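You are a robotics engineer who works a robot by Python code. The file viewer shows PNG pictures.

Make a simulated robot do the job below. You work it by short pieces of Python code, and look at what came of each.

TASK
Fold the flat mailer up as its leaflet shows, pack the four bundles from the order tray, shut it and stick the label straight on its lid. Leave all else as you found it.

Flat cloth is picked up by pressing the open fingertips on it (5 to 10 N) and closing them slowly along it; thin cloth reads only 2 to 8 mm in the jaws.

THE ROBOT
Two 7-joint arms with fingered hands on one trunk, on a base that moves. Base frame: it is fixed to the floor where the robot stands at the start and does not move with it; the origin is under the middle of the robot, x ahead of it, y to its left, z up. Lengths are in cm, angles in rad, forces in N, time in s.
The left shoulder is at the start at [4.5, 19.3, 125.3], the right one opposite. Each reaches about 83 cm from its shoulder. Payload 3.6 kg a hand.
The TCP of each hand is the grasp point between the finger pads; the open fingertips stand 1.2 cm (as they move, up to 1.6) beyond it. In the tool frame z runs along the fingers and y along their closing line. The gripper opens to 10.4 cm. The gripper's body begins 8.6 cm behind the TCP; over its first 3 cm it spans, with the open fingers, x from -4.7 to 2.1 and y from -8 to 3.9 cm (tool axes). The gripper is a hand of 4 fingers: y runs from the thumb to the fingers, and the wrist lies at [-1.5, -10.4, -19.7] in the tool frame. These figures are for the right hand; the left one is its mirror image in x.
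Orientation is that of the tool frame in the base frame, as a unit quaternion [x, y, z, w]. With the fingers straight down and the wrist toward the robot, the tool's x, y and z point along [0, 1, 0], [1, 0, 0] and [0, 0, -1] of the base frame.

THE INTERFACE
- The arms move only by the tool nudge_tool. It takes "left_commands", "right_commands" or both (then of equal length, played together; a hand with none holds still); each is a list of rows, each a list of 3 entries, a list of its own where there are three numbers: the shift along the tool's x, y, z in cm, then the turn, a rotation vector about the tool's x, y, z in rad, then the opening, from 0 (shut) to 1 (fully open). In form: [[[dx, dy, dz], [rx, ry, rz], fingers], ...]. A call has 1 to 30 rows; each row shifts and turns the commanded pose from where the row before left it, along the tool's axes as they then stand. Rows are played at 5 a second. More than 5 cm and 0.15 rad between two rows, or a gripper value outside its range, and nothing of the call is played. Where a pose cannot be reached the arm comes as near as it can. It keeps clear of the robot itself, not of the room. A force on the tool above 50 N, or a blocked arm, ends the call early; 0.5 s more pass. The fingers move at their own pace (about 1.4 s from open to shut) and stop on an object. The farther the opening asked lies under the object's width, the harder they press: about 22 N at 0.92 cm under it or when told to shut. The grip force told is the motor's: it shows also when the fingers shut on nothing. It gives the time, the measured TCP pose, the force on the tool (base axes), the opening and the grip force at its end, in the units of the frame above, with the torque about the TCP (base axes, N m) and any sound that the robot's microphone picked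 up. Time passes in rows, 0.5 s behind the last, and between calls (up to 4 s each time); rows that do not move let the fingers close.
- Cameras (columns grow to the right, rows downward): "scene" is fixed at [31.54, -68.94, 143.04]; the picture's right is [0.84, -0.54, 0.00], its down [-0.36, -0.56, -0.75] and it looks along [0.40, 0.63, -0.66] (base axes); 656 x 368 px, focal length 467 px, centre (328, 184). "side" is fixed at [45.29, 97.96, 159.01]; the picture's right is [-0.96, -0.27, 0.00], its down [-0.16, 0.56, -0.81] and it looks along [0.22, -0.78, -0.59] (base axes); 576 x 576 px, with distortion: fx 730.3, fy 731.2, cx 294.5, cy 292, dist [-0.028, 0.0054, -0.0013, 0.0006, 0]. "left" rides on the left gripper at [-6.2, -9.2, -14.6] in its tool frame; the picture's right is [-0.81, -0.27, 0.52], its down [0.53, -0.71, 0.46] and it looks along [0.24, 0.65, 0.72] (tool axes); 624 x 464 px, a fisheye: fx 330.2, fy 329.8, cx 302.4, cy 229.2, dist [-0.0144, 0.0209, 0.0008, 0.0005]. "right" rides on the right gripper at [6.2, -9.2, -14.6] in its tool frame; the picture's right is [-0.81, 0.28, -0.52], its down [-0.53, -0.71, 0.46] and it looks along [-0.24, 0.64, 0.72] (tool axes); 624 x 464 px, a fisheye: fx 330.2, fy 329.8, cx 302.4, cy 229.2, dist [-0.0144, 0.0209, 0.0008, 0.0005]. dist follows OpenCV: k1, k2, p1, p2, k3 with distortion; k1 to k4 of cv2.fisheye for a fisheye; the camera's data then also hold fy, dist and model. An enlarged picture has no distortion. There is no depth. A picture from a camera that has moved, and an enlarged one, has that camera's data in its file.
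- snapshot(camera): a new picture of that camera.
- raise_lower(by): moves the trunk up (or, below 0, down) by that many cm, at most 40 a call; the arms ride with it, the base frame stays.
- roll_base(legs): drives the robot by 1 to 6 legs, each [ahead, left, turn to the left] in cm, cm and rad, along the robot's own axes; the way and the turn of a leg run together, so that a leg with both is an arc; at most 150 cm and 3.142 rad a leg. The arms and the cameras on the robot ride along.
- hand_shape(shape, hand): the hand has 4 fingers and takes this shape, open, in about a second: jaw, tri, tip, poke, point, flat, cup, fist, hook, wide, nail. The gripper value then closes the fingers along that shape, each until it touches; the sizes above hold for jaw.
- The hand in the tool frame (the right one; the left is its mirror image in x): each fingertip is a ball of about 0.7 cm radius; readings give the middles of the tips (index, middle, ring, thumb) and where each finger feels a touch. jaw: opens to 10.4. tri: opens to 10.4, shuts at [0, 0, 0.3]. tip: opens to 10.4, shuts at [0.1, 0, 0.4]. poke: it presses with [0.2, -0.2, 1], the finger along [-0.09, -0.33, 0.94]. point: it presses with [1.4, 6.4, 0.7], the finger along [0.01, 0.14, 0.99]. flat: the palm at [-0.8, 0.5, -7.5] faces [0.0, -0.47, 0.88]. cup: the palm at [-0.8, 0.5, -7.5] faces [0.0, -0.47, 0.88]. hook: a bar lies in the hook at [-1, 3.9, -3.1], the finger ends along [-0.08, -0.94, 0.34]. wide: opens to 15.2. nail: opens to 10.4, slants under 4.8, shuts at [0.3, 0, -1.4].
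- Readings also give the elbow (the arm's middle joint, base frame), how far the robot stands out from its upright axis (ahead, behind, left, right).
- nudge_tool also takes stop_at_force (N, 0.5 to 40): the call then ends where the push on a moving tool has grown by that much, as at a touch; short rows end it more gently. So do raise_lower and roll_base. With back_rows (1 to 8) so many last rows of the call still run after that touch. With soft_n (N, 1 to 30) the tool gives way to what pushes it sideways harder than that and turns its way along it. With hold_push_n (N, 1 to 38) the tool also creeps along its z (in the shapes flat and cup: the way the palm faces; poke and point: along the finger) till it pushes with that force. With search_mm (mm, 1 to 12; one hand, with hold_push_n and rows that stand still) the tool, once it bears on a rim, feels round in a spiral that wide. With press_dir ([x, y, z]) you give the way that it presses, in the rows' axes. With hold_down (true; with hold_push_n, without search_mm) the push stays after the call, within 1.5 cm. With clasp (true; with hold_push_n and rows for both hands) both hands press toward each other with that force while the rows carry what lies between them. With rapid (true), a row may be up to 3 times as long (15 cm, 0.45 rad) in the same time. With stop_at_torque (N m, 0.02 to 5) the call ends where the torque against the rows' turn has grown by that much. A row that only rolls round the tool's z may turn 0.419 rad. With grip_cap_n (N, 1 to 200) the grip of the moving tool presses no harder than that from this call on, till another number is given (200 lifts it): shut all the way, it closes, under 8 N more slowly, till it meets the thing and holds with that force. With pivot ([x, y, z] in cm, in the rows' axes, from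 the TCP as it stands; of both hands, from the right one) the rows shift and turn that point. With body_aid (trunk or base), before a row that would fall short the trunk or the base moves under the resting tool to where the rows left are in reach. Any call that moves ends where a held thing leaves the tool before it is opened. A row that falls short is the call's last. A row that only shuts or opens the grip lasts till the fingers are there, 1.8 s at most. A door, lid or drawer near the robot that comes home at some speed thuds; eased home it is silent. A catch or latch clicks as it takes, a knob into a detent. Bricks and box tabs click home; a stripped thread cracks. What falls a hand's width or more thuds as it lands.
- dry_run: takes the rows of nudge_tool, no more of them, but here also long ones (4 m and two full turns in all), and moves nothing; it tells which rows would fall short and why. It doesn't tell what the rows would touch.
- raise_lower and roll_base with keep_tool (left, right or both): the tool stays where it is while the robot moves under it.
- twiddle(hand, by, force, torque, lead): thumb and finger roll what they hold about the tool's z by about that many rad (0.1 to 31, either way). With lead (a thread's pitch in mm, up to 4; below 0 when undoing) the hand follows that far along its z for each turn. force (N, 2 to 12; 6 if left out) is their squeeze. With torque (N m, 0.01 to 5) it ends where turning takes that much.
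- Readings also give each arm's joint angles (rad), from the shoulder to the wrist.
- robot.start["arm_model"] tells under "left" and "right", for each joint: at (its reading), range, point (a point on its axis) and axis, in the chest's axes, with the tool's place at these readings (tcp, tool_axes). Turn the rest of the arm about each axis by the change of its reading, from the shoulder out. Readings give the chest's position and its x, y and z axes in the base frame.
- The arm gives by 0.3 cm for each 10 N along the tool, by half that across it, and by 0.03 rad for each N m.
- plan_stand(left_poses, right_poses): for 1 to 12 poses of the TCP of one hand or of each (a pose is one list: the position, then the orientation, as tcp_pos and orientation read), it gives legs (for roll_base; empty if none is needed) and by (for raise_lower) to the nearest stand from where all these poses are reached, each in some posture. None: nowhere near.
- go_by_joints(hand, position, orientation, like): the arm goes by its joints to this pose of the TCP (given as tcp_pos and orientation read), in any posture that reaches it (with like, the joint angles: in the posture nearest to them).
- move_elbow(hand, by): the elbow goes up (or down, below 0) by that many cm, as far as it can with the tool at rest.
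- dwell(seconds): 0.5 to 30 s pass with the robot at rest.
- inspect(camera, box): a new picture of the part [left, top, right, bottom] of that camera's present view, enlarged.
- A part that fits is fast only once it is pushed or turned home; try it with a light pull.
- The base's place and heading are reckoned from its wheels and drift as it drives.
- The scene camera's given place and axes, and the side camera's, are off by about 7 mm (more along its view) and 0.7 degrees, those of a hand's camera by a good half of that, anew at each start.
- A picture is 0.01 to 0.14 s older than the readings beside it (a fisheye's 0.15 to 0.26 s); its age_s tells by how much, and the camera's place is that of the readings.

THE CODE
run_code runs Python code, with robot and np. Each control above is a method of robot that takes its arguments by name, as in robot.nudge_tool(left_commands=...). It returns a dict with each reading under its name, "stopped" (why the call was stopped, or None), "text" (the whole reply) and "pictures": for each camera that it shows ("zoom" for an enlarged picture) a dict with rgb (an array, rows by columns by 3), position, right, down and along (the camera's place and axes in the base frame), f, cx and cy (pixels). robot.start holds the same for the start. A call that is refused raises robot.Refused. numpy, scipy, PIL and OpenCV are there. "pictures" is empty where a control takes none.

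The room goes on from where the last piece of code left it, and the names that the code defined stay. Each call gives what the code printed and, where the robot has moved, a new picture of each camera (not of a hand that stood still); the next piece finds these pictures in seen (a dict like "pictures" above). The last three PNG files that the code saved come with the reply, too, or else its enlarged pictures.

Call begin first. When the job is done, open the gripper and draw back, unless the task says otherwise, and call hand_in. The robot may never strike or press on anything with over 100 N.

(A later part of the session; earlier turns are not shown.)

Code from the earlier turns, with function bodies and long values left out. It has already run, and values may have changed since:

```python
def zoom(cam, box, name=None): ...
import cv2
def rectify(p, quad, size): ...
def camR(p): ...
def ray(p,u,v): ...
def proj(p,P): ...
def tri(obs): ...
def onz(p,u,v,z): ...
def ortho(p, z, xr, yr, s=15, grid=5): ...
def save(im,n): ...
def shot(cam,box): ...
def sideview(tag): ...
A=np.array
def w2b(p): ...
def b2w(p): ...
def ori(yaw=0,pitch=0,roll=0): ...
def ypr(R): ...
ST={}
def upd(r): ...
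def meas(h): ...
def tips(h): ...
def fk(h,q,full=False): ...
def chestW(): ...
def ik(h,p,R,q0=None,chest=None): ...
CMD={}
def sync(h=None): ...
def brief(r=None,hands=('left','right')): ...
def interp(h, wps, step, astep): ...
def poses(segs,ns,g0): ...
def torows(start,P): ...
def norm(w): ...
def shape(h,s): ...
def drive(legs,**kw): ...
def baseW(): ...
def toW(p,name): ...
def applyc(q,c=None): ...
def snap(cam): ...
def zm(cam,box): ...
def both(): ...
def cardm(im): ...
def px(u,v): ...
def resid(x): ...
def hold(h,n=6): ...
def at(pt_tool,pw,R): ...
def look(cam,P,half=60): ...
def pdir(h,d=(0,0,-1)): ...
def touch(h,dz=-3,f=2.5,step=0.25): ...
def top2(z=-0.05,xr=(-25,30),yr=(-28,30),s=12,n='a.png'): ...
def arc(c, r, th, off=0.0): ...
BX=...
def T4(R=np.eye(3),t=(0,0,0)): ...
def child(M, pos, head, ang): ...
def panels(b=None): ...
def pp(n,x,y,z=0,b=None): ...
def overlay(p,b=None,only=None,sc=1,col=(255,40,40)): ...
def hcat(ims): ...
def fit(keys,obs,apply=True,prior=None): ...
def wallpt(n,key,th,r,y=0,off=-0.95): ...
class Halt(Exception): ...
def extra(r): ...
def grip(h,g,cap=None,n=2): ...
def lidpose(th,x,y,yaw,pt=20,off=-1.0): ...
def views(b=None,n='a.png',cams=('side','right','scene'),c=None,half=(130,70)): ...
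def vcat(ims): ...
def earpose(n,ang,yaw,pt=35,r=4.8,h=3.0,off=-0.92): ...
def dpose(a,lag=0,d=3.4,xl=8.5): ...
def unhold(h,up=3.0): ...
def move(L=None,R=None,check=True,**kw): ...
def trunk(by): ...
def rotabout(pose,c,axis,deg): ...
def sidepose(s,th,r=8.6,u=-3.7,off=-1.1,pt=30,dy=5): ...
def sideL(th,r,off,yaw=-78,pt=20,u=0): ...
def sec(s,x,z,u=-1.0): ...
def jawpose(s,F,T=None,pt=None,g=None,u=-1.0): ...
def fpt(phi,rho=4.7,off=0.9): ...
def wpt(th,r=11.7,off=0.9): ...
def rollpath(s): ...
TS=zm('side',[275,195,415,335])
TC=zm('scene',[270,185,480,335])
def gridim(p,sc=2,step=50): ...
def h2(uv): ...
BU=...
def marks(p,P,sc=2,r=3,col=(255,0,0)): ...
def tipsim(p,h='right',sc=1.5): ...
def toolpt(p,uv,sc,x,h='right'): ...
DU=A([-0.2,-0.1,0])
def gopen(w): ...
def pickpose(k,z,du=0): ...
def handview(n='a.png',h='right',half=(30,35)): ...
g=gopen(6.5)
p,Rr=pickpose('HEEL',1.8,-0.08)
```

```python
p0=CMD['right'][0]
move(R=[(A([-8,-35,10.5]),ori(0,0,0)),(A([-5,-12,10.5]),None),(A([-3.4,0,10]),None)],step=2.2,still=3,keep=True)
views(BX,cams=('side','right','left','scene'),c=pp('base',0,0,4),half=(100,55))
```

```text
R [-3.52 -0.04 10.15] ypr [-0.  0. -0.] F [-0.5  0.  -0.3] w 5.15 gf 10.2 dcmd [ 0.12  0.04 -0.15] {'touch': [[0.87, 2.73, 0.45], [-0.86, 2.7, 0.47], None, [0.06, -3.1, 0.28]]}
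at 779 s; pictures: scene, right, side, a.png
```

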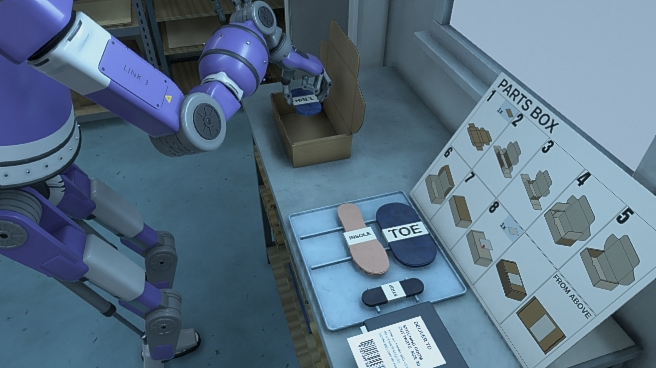

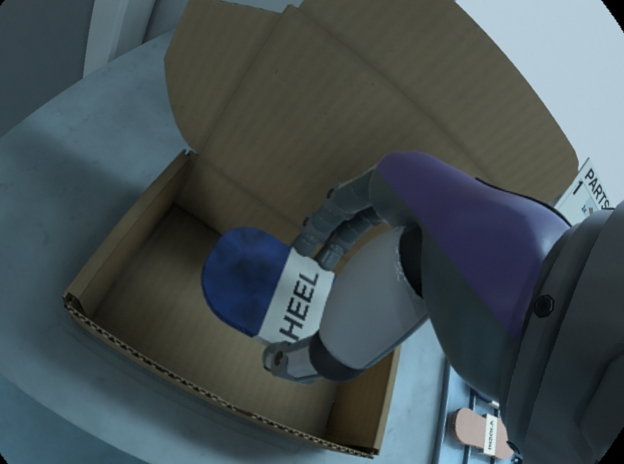

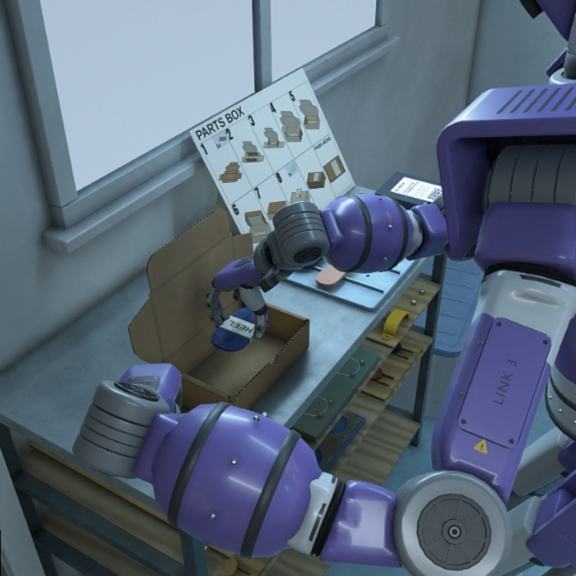

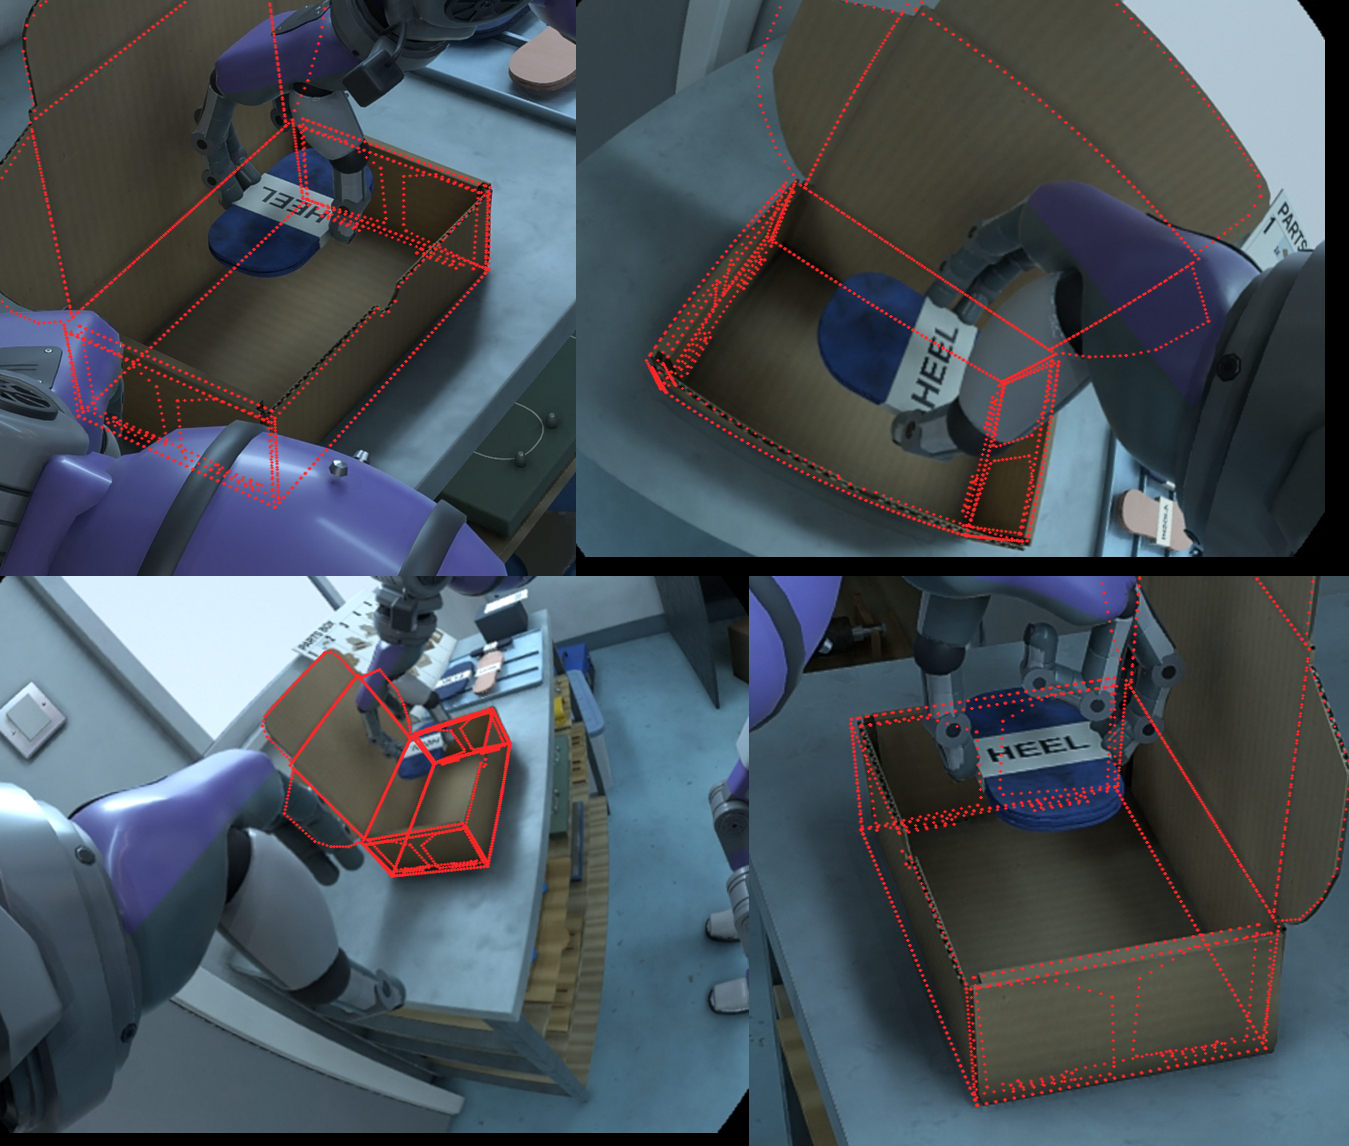

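```python
BX.update(u=-2.9,v=-0.1)
move(R=(A([-3.2,-0.1,2.2]),None),step=1.2,still=1,keep=True,stop_at_force=3)
r=move(R=(A([-3.2,-0.1,0.8]),None),step=0.2,still=1,keep=True,stop_at_force=1.5)
print(tips('right'))
move(R=(meas('right')[0]+[0,0,0.05],None),step=0.2,still=0,keep=True,quiet=True)
grip('right',0.62,n=3)
move(R=(A([-3.6,-0.1,10]),None),step=1.2,still=1)
views('none',cams=('side','right','scene'),c=pp('base',0,0,4),half=(100,55))
```

```text
R [-3.15 -0.19  2.24] ypr [-0.  0. -0.] F [ 0.1 -0.5  0.5] w 5.17 gf 10.5 dcmd [-0.05  0.09 -0.04] {'touch': [[0.83, 2.72, 0.36], [-0.96, 2.69, 0.39], None, [-0.03, -3.1, 0.25]]}
  >> stopped in row 8 (right hand): the force on the tool changed by as much as was asked; the commanded pose now lies on the row's line, as far along as the tool got
STOPPED: stopped in row 8 (right hand): the force on the tool changed by as much as was asked; the commanded pose now lies on the row's line, as far along as the tool got
R [-3.09 -0.24  1.18] ypr [-0.  0.  0.] F [-0.1 -0.1 -0.1] w 5.17 gf 9.9 dcmd [0. 0. 0.] {'touch': [[0.89, 2.76, 0.38], [-0.97, 2.78, 0.39], None, [-0.14, -3.11, 0.31]]}
[[-0.    0.74  0.83]
 [ 0.08 -1.15  0.77]
 [-3.51 -2.84  7.69]
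 [-6.75 -0.35  0.84]]
R [-2.94 -0.22  1.21] ypr [-0.  0.  0.] F [0.  0.3 0. ] w 6.47 gf 0.0 dcmd [-0.15 -0.02  0.02] 
R [-3.62 -0.18 10.05] ypr [-0.  0.  0.] F [ 0.3 -0.   0.2] w 6.47 gf 0.1 dcmd [ 0.02  0.08 -0.05]
at 789 s; pictures: scene, right, side, a.png
```

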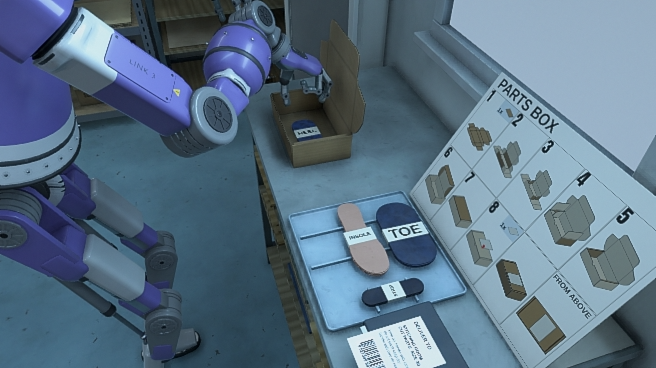

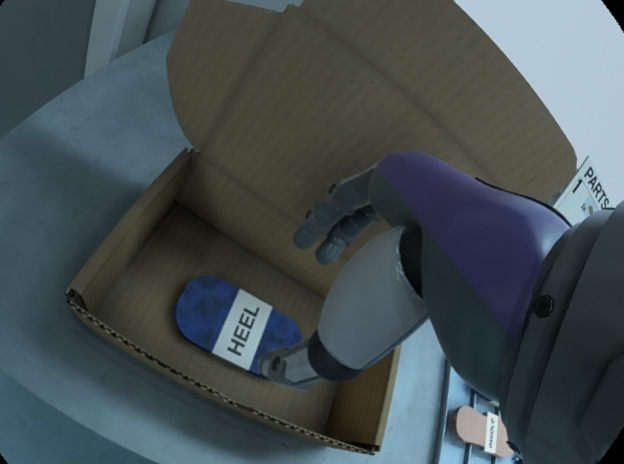

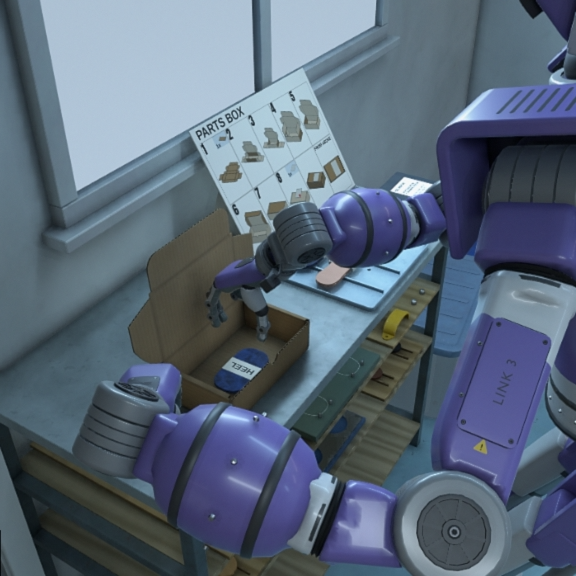

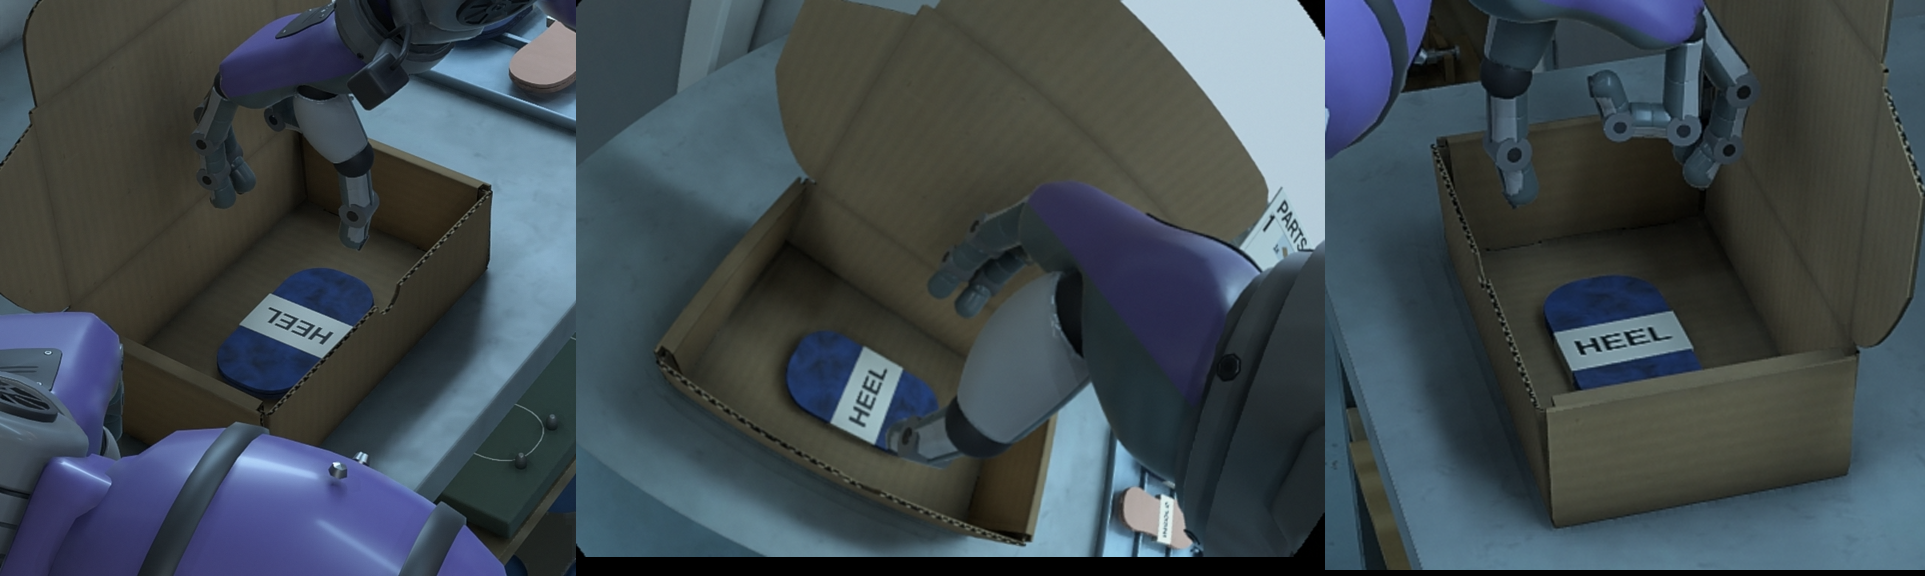

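```python
g=gopen(6.1); p,Rr=pickpose('INSOLE',1.8,-0.17)
move(R=[(A([-5,-12,10.5]),Rr,g),(p+[0,0,7],Rr,g),(p+[0,0,1.5],Rr,g)],step=2.2,still=3)
r=move(R=(p,Rr,g),step=0.25,still=2,stop_at_force=2)
print(tips('right'))
handview()
```

```text
R [ -3.76 -36.51   3.49] ypr [-0.  0.  0.] F [ 0.1  0.2 -0.2] w 6.06 gf 0.0 dcmd [ 0.02 -0.13 -0.19] 
R [ -3.8  -36.74   1.71] ypr [-0. -0. -0.] F [-0.2  0.2  1. ] w 6.06 gf 0.1 dcmd [0.06 0.1  0.09] {'touch': [None, [-0.93, 5.09, 0.05], None, None]}
[[  0.09 -36.04   1.32]
 [ -0.12 -37.64   1.37]
 [ -4.43 -39.23   7.24]
 [ -7.66 -36.69   1.46]]
at 796 s; pictures: scene, right, side, a.png
```

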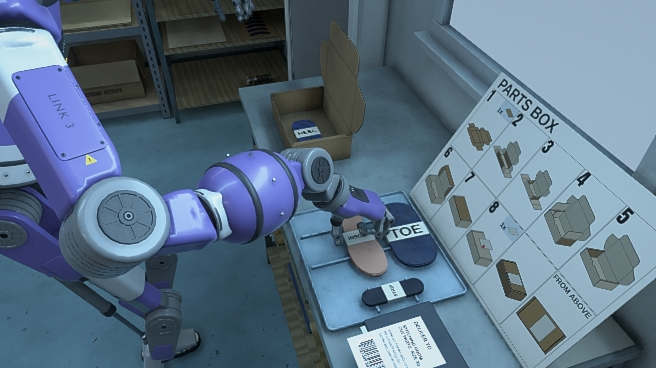

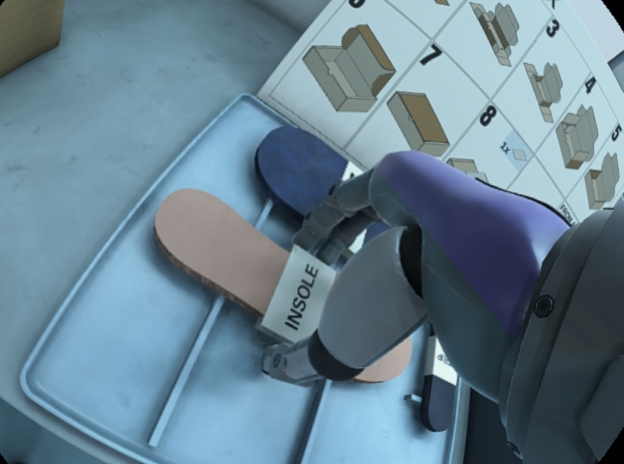

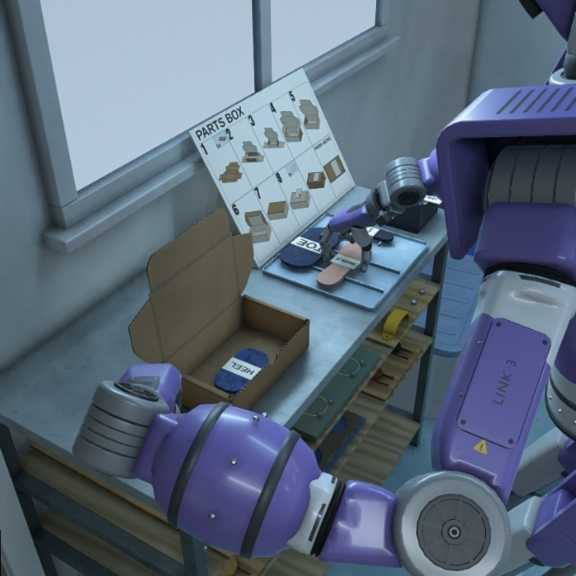

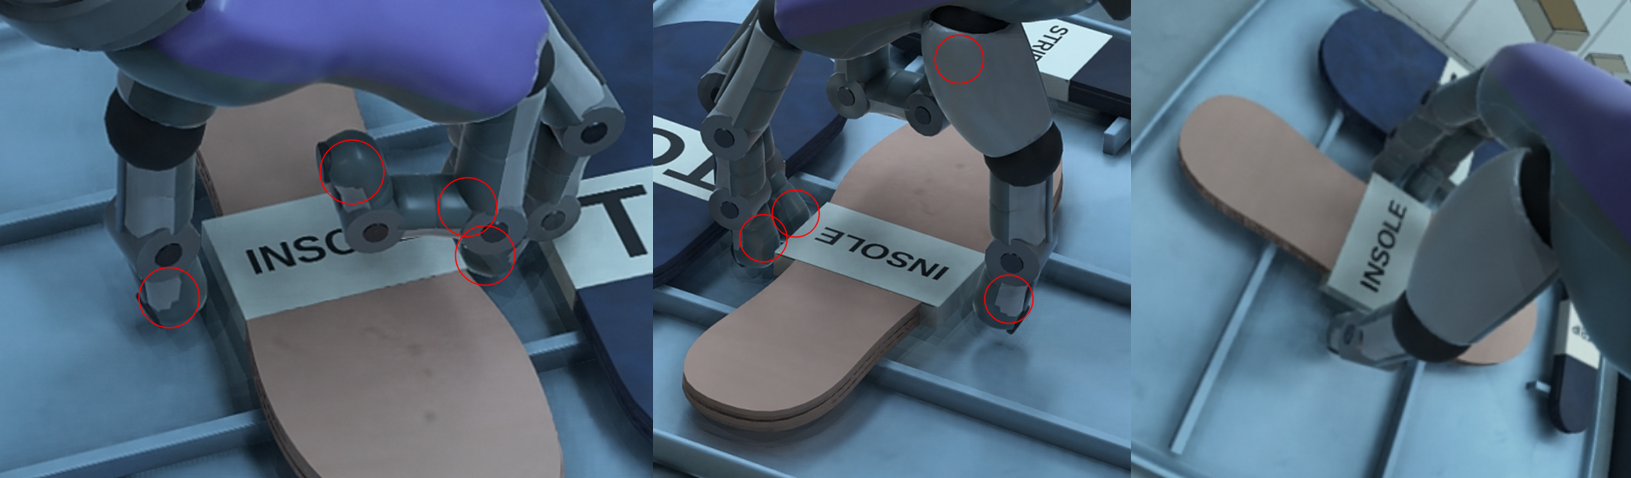

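```python
move(R=(CMD['right'][0]+[0,0,0.06],None,0.47),step=1,still=0,keep=True,grip_cap_n=10,quiet=True)
grip('right',0.25,cap=10,n=5)
move(R=(CMD['right'][0]+[0,0,3],None),step=0.6,still=2,keep=True)
handview(half=(40,45))
```

```text
R [ -3.76 -36.74   1.87] ypr [-0. -0. -0.] F [0.  0.4 0. ] w 4.9 gf 9.4 dcmd [ 0.02  0.1  -0.01] {'touch': [[0.9, 2.53, 0.38], [-0.85, 2.73, 0.44], None, [0.02, -2.86, 0.23]]}
R [ -3.72 -36.73   4.74] ypr [-0. -0. -0.] F [ 0.   0.1 -0.2] w 4.9 gf 10.2 dcmd [-0.02  0.09  0.12] {'touch': [[0.87, 2.68, 0.42], [-0.92, 2.7, 0.32], None, [0.03, -2.82, 0.4]]}
at 799 s; pictures: scene, right, side, a.png
```

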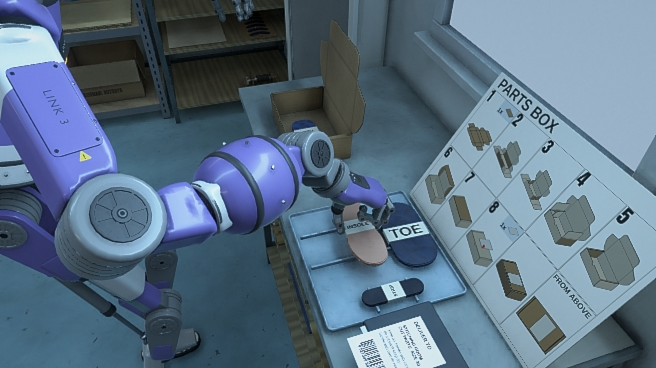

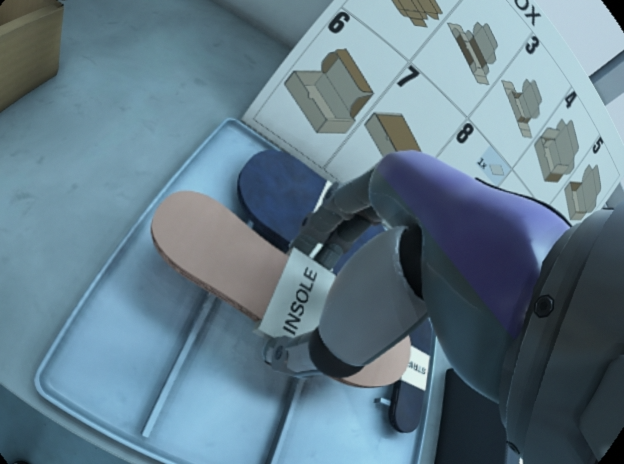

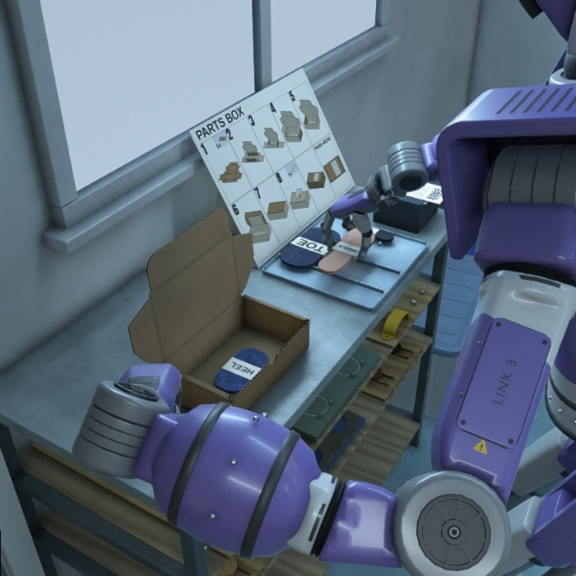

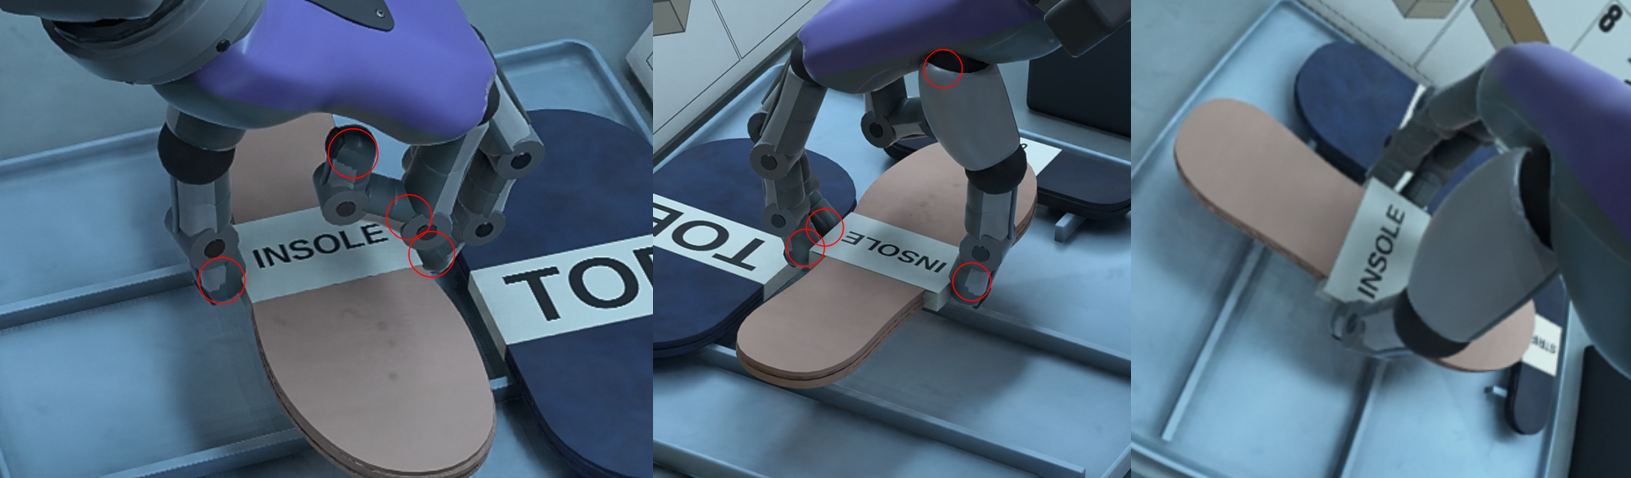

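```python
move(R=[(A([-5,-35,10.5]),ori(0,0,0)),(A([-5,-12,10.5]),None),(A([-3.3,-0.2,7.6]),None)][:2]+[(A([-3.3,-0.2,10]),None),(A([-3.3,-0.2,7.6]),None)],step=2.0,still=3,keep=True)
z=meas('right')[0][2]-0.38+0.33
pa=look('side',pp('base',0,0,6),90); pb=look('scene',pp('base',0,0,6),50); pc=snap('right')
save(hcat([ortho(p,z,(-12,6),(-13,13),s=24,grid=2) for p in (pa,pb,pc)]),'a.png')
```

```text
R [-3.3  -0.1   7.33] ypr [-0. -0. -0.] F [ 0.1  0.1 -0.2] w 4.84 gf 10.3 dcmd [-0.   -0.1   0.27] {'touch': [[0.85, 2.64, 0.48], [-0.95, 2.67, 0.37], None, [0.04, -2.86, 0.29]]}
at 805 s; pictures: scene, right, side, a.png
```

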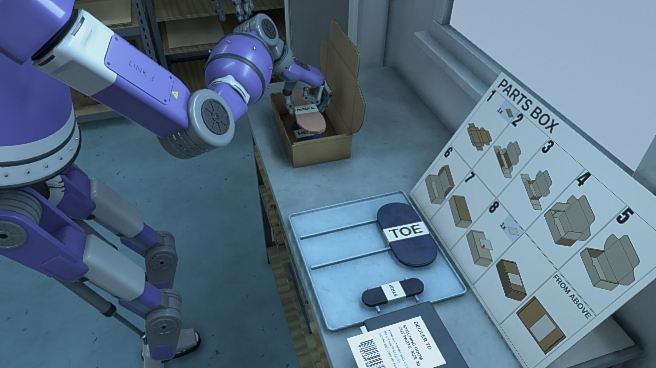

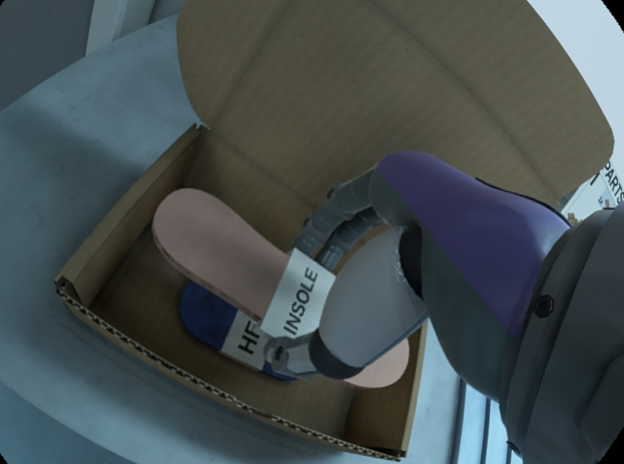

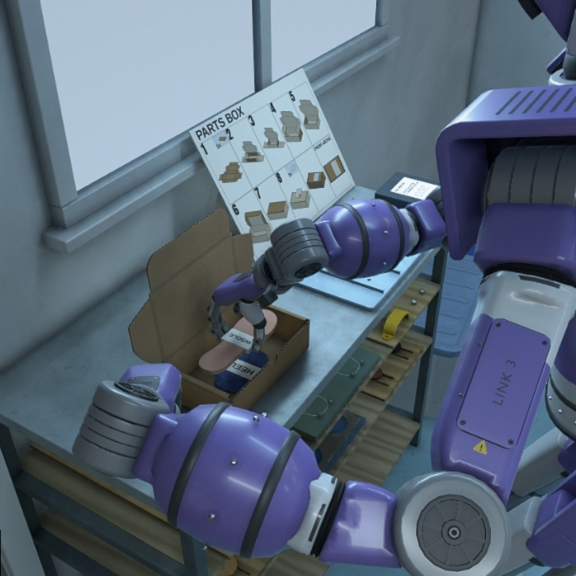

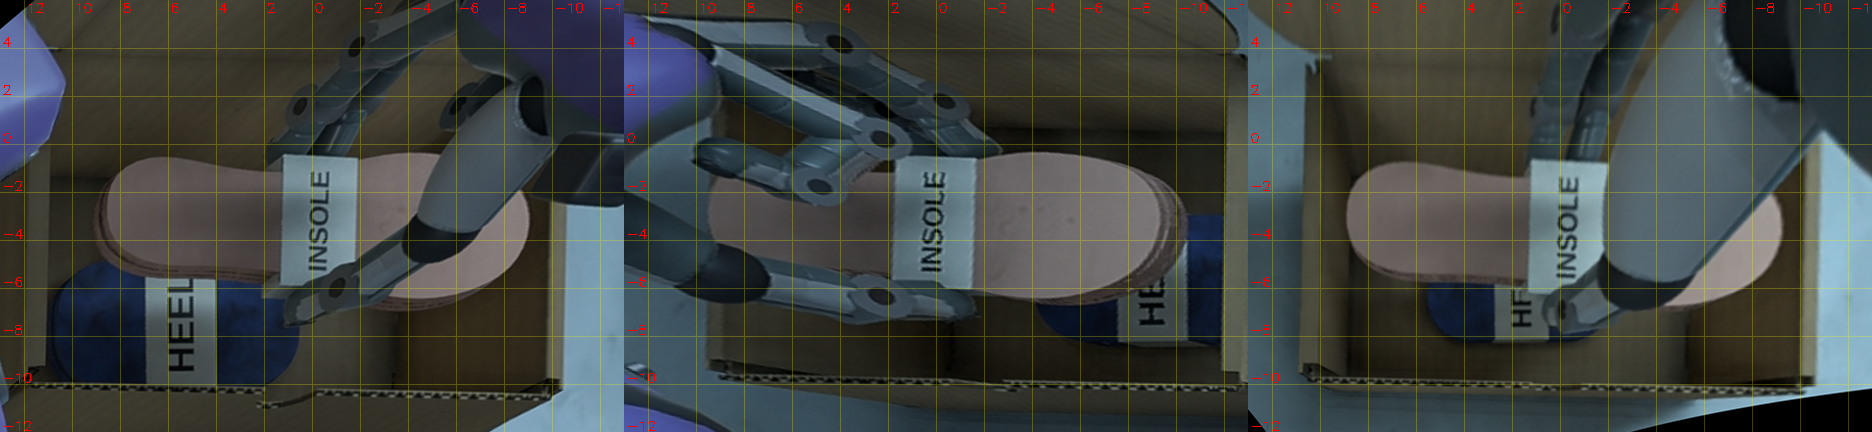

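```python
move(R=(A([-3.3,-0.2,3.0]),None),step=1.0,still=1,keep=True,stop_at_force=2.5)
r=move(R=(A([-3.3,-0.2,1.2]),None),step=0.2,still=1,keep=True,stop_at_force=1.5)
print(tips('right'))
grip('right',0.6,n=3)
move(R=(A([-3.6,-0.1,10]),None),step=1.2,still=1)
views('none',cams=('side','right','scene'),c=pp('base',0,0,4),half=(100,55))
```

```text
R [-3.33 -0.21  2.8 ] ypr [-0. -0. -0.] F [-0.1  0.3 -0.5] w 4.84 gf 10.2 dcmd [0.03 0.01 0.2 ] {'touch': [[0.82, 2.59, 0.47], [-0.9, 2.72, 0.43], None, [-0.01, -2.76, 0.23]]}
  >> stopped in row 7 (right hand): the force on the tool changed by as much as was asked; the commanded pose now lies on the row's line, as far along as the tool got
STOPPED: stopped in row 7 (right hand): the force on the tool changed by as much as was asked; the commanded pose now lies on the row's line, as far along as the tool got
R [-3.24 -0.19  1.77] ypr [-0. -0. -0.] F [ 0.7  0.1 -0.1] w 4.84 gf 9.6 dcmd [0. 0. 0.] {'touch': [[0.79, 2.63, 0.42], [-0.91, 2.67, 0.46], None, [-0.01, -2.83, 0.26]]}
[[-0.14  0.65  1.3 ]
 [-0.1  -1.11  1.37]
 [-3.75 -2.68  8.44]
 [-6.61 -0.17  1.52]]
R [-3.24 -0.2   1.76] ypr [-0. -0. -0.] F [ 0. -0.  0.] w 6.19 gf 0.0 dcmd [-0.    0.01  0.01] 
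R [-3.66 -0.07 10.  ] ypr [-0. -0. -0.] F [0.6 0.3 0.4] w 6.19 gf 0.0 dcmd [ 0.06 -0.03  0.  ]
at 813 s; pictures: scene, right, side, a.png
```

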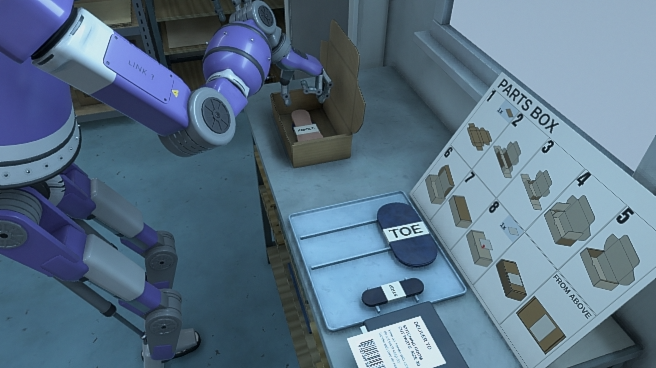

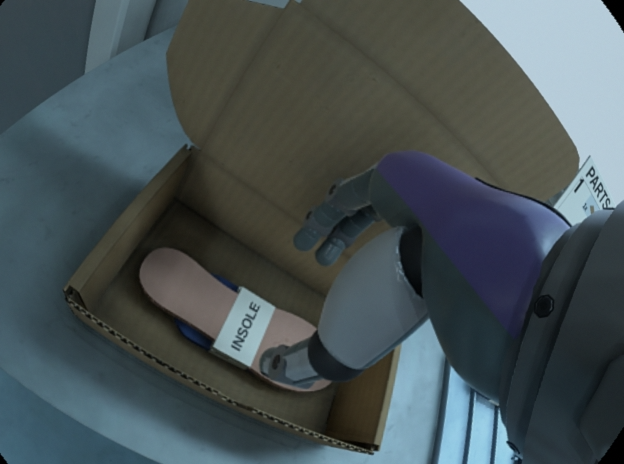

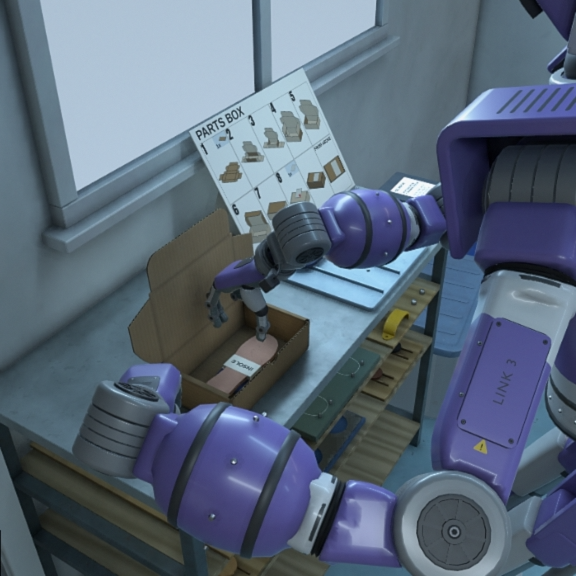

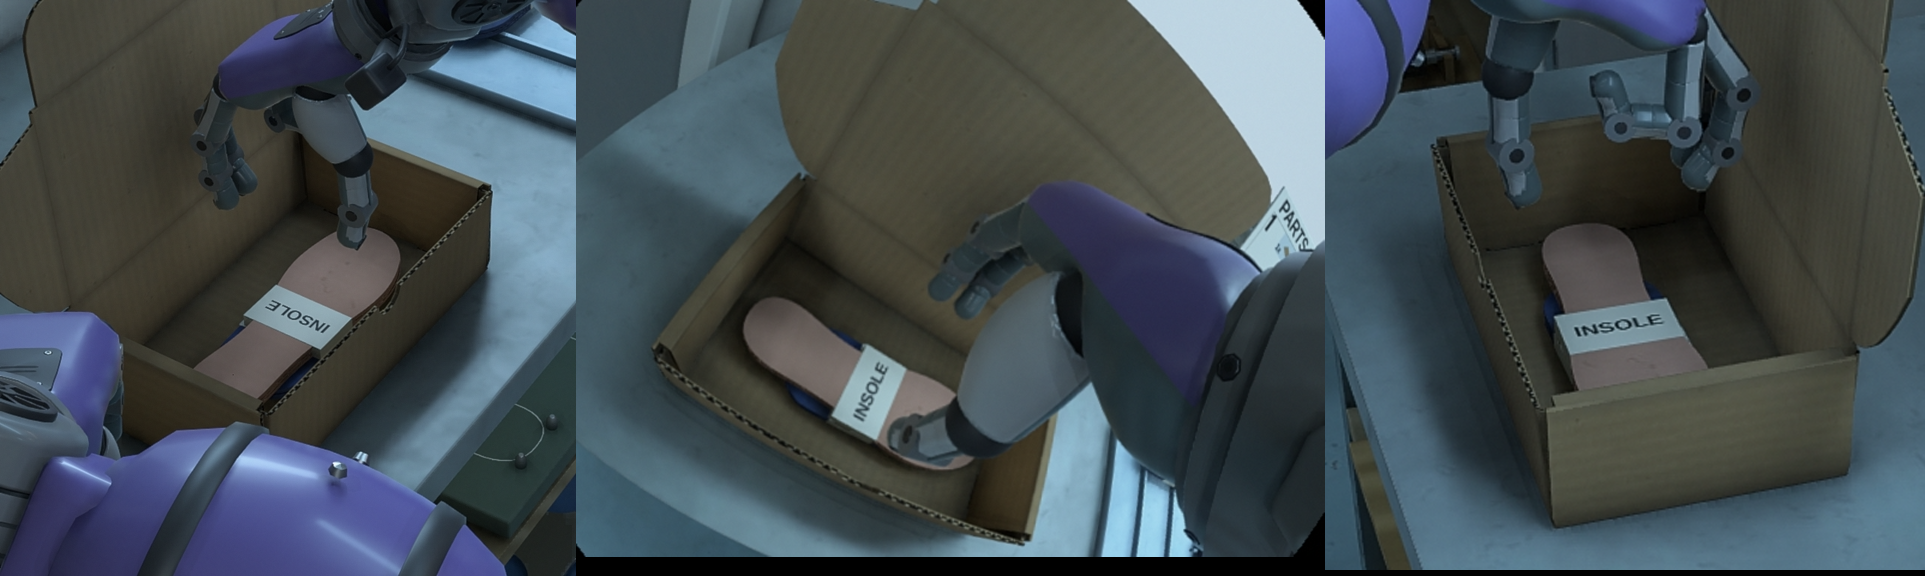

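```python
pa=zm('scene',[270,185,480,335]); d=np.abs(pa['rgb'].astype(int)-TC['rgb'].astype(int)).sum(2)
g=gopen(8.8); p,Rr=pickpose('TOE',1.8,-0.15)
move(R=[(A([-5,-14,10.5]),ori(0,0,0),0.6),(A([-3,-26,10]),Rr,g),(p+[0,0,7],Rr,g),(p+[0,0,1.5],Rr,g)],step=2.2,still=3)
r=move(R=(p,Rr,g),step=0.25,still=2,stop_at_force=2)
print(tips('right'))
handview(half=(35,40))
```

```text
R [  4.71 -38.15   3.12] ypr [-2.  0.  0.] F [ 0.3  0.4 -0.3] w 8.77 gf 0.2 dcmd [0.19 0.05 0.18] 
R [  4.99 -38.03   1.98] ypr [-2.  0.  0.] F [ 0.1 -0.2  0.7] w 8.76 gf 0.1 dcmd [-0.09 -0.07 -0.18] {'touch': [None, [-0.92, 5.15, 1.09], None, None]}
[[ 10.17 -37.27   1.54]
 [ 10.14 -39.18   1.6 ]
 [  4.17 -40.48   7.59]
 [ -0.17 -37.77   1.65]]
at 820 s; pictures: scene, right, side, a.png
```

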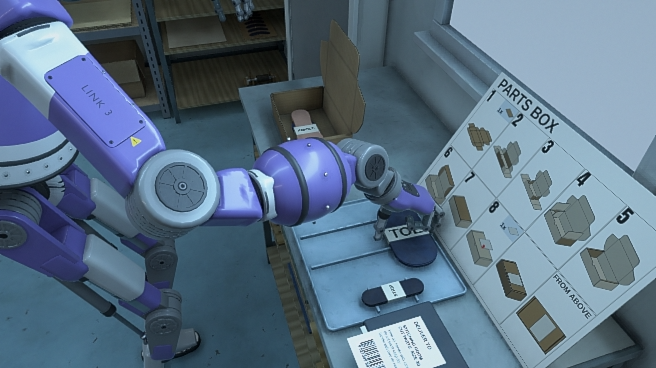

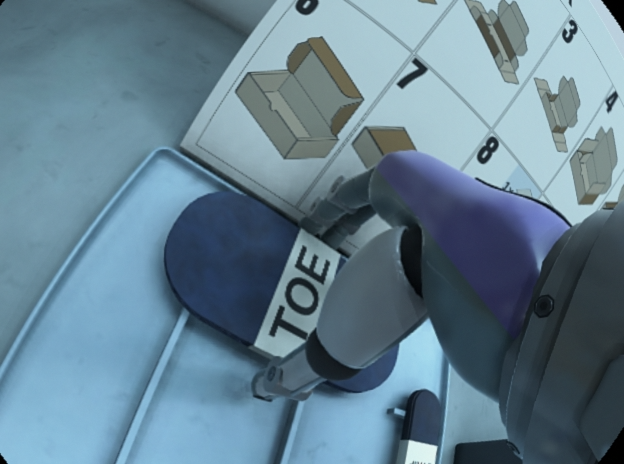

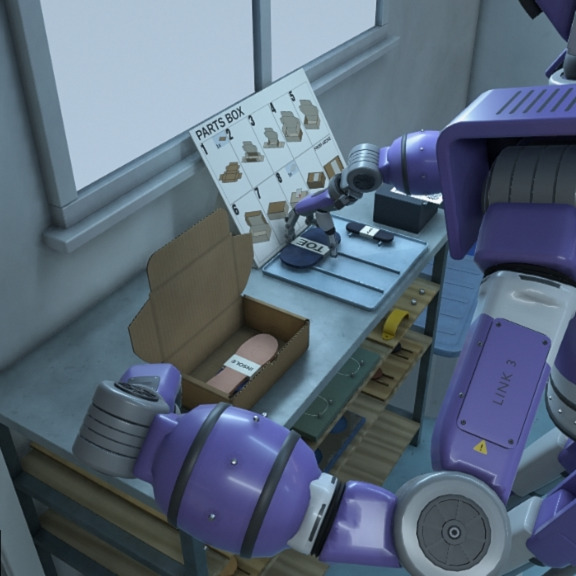

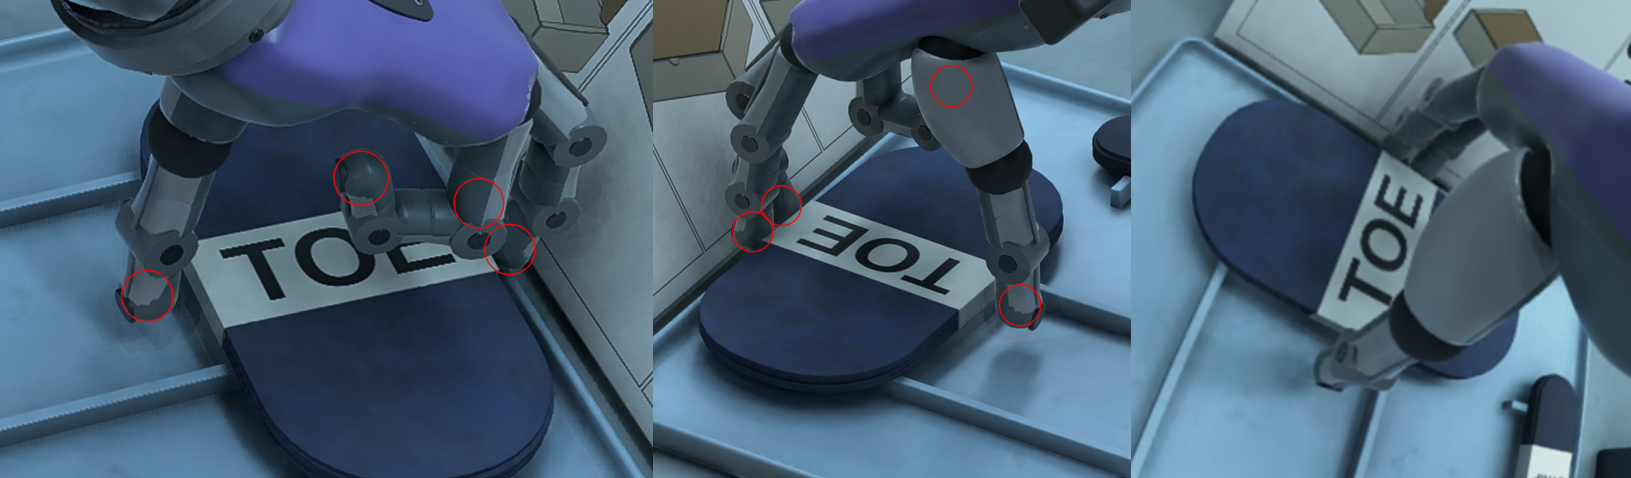

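```python
move(R=(CMD['right'][0]+[-0.1,0,-0.08],None,0.77),step=1,still=3,keep=True,grip_cap_n=10)
print(tips('right'))
grip('right',0.55,cap=10,n=5)
print(tips('right'))
move(R=(CMD['right'][0]+[-0.5,0,3],None),step=0.6,still=2,keep=True)
handview(half=(40,45))
```

```text
R [  4.73 -38.07   1.91] ypr [-2.  0.  0.] F [ 1.1 -0.2  2. ] w 7.86 gf 2.4 dcmd [ 0.07 -0.03 -0.19] {'touch': [[0.9, 4.21, 0.48], [-1.03, 4.67, 1.02], None, [0.0, -3.81, 0.3]]}
[[  9.48 -37.37   1.5 ]
 [  9.45 -39.13   1.55]
 [  4.03 -40.58   8.2 ]
 [  0.33 -37.89   1.61]]
R [  4.75 -38.08   1.92] ypr [-2.  0.  0.] F [ 1.2 -0.1  2.1] w 7.71 gf 9.6 dcmd [ 0.05 -0.01 -0.2 ] {'touch': [[0.93, 4.21, 0.55], [-1.01, 4.52, 0.71], None, [-0.05, -3.8, 0.28]]}
[[  9.34 -37.29   1.56]
 [  9.43 -39.17   1.56]
 [  4.26 -40.65   8.38]
 [  0.57 -37.87   1.55]]
R [  4.44 -38.06   4.88] ypr [-3.  0.  0.] F [-0.3  0.5 -0.3] w 7.89 gf 10.0 dcmd [-0.14 -0.03 -0.16] {'touch': [[0.91, 4.14, 0.44], [-0.78, 4.14, 0.42], None, [0.08, -3.87, 0.33]]}
at 824 s; pictures: scene, right, side, a.png
```

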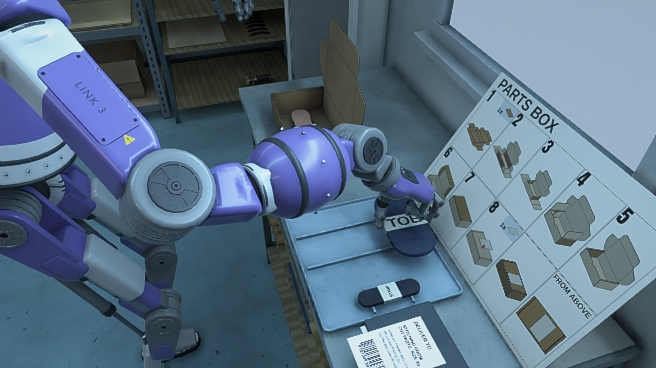

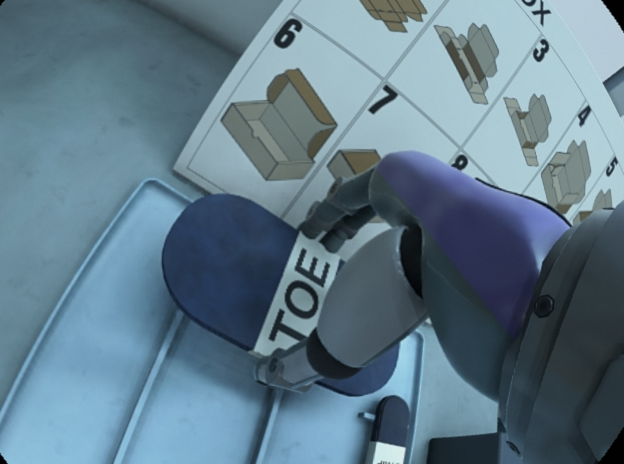

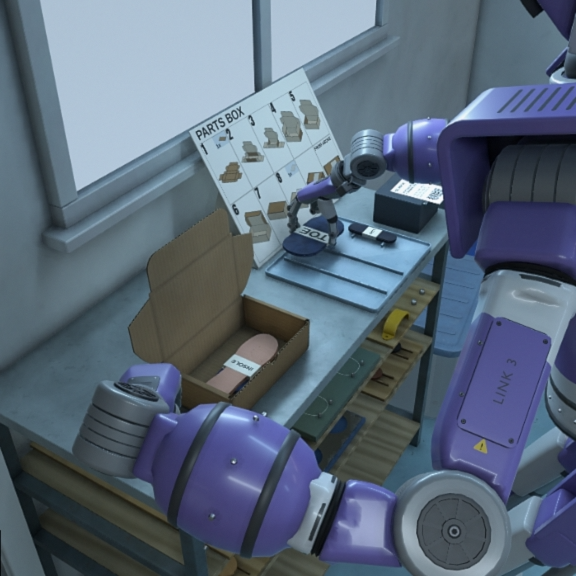

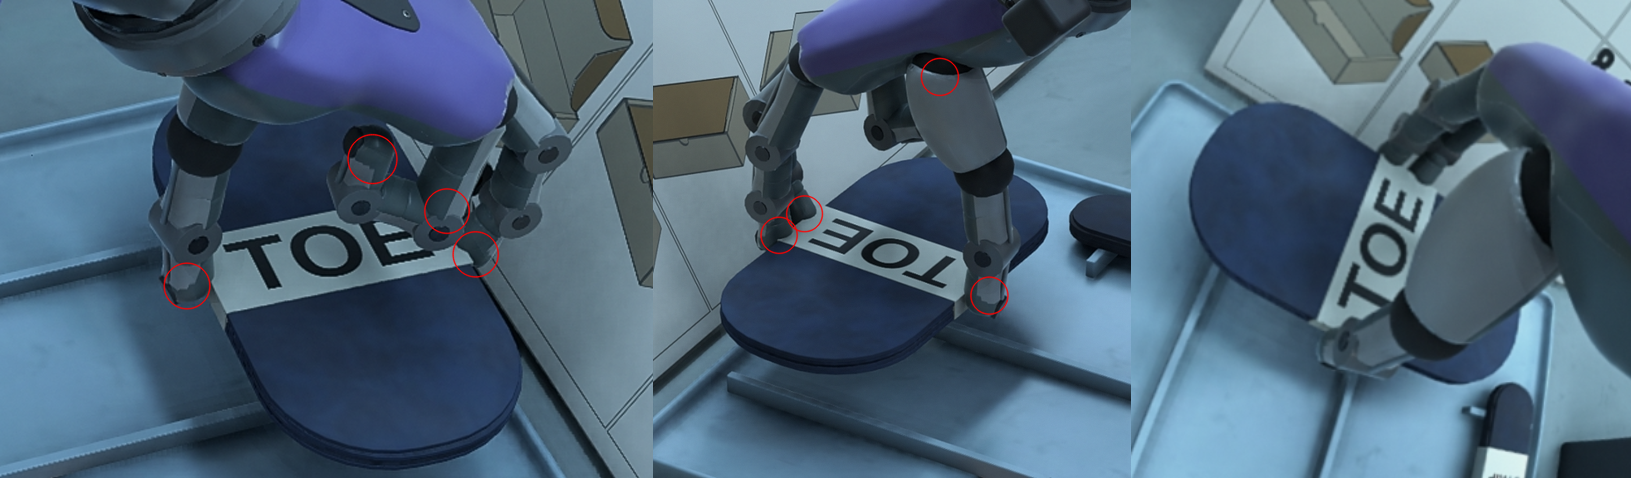

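```python
move(R=[(A([-2,-37,10.5]),ori(-1,0,0)),(A([-5,-28,10.5]),None),(A([-5,-6,10.5]),None),(A([-3.45,-0.2,10]),None),(A([-3.45,-0.2,7.6]),None)],step=1.8,still=3,keep=True)
z=meas('right')[0][2]-0.38+0.2
pa=look('side',pp('base',0,0,6),90); pb=look('scene',pp('base',0,0,6),50); pc=snap('right')
save(vcat([hcat([ortho(p,zz,(-12,6),(-13,13),s=24,grid=2) for p in (pa,pb,pc)]) for zz in (z,6.2)]),'a.png')
```

```text
R [-3.31 -0.2   7.75] ypr [-1.  0.  0.] F [-0.2  0.1 -0.5] w 7.76 gf 9.4 dcmd [-0.14 -0.   -0.15] {'touch': [[0.9, 4.14, 0.4], [-0.97, 4.09, 0.4], None, [0.06, -3.94, 0.28]]}
at 831 s; pictures: scene, right, side, a.png
```

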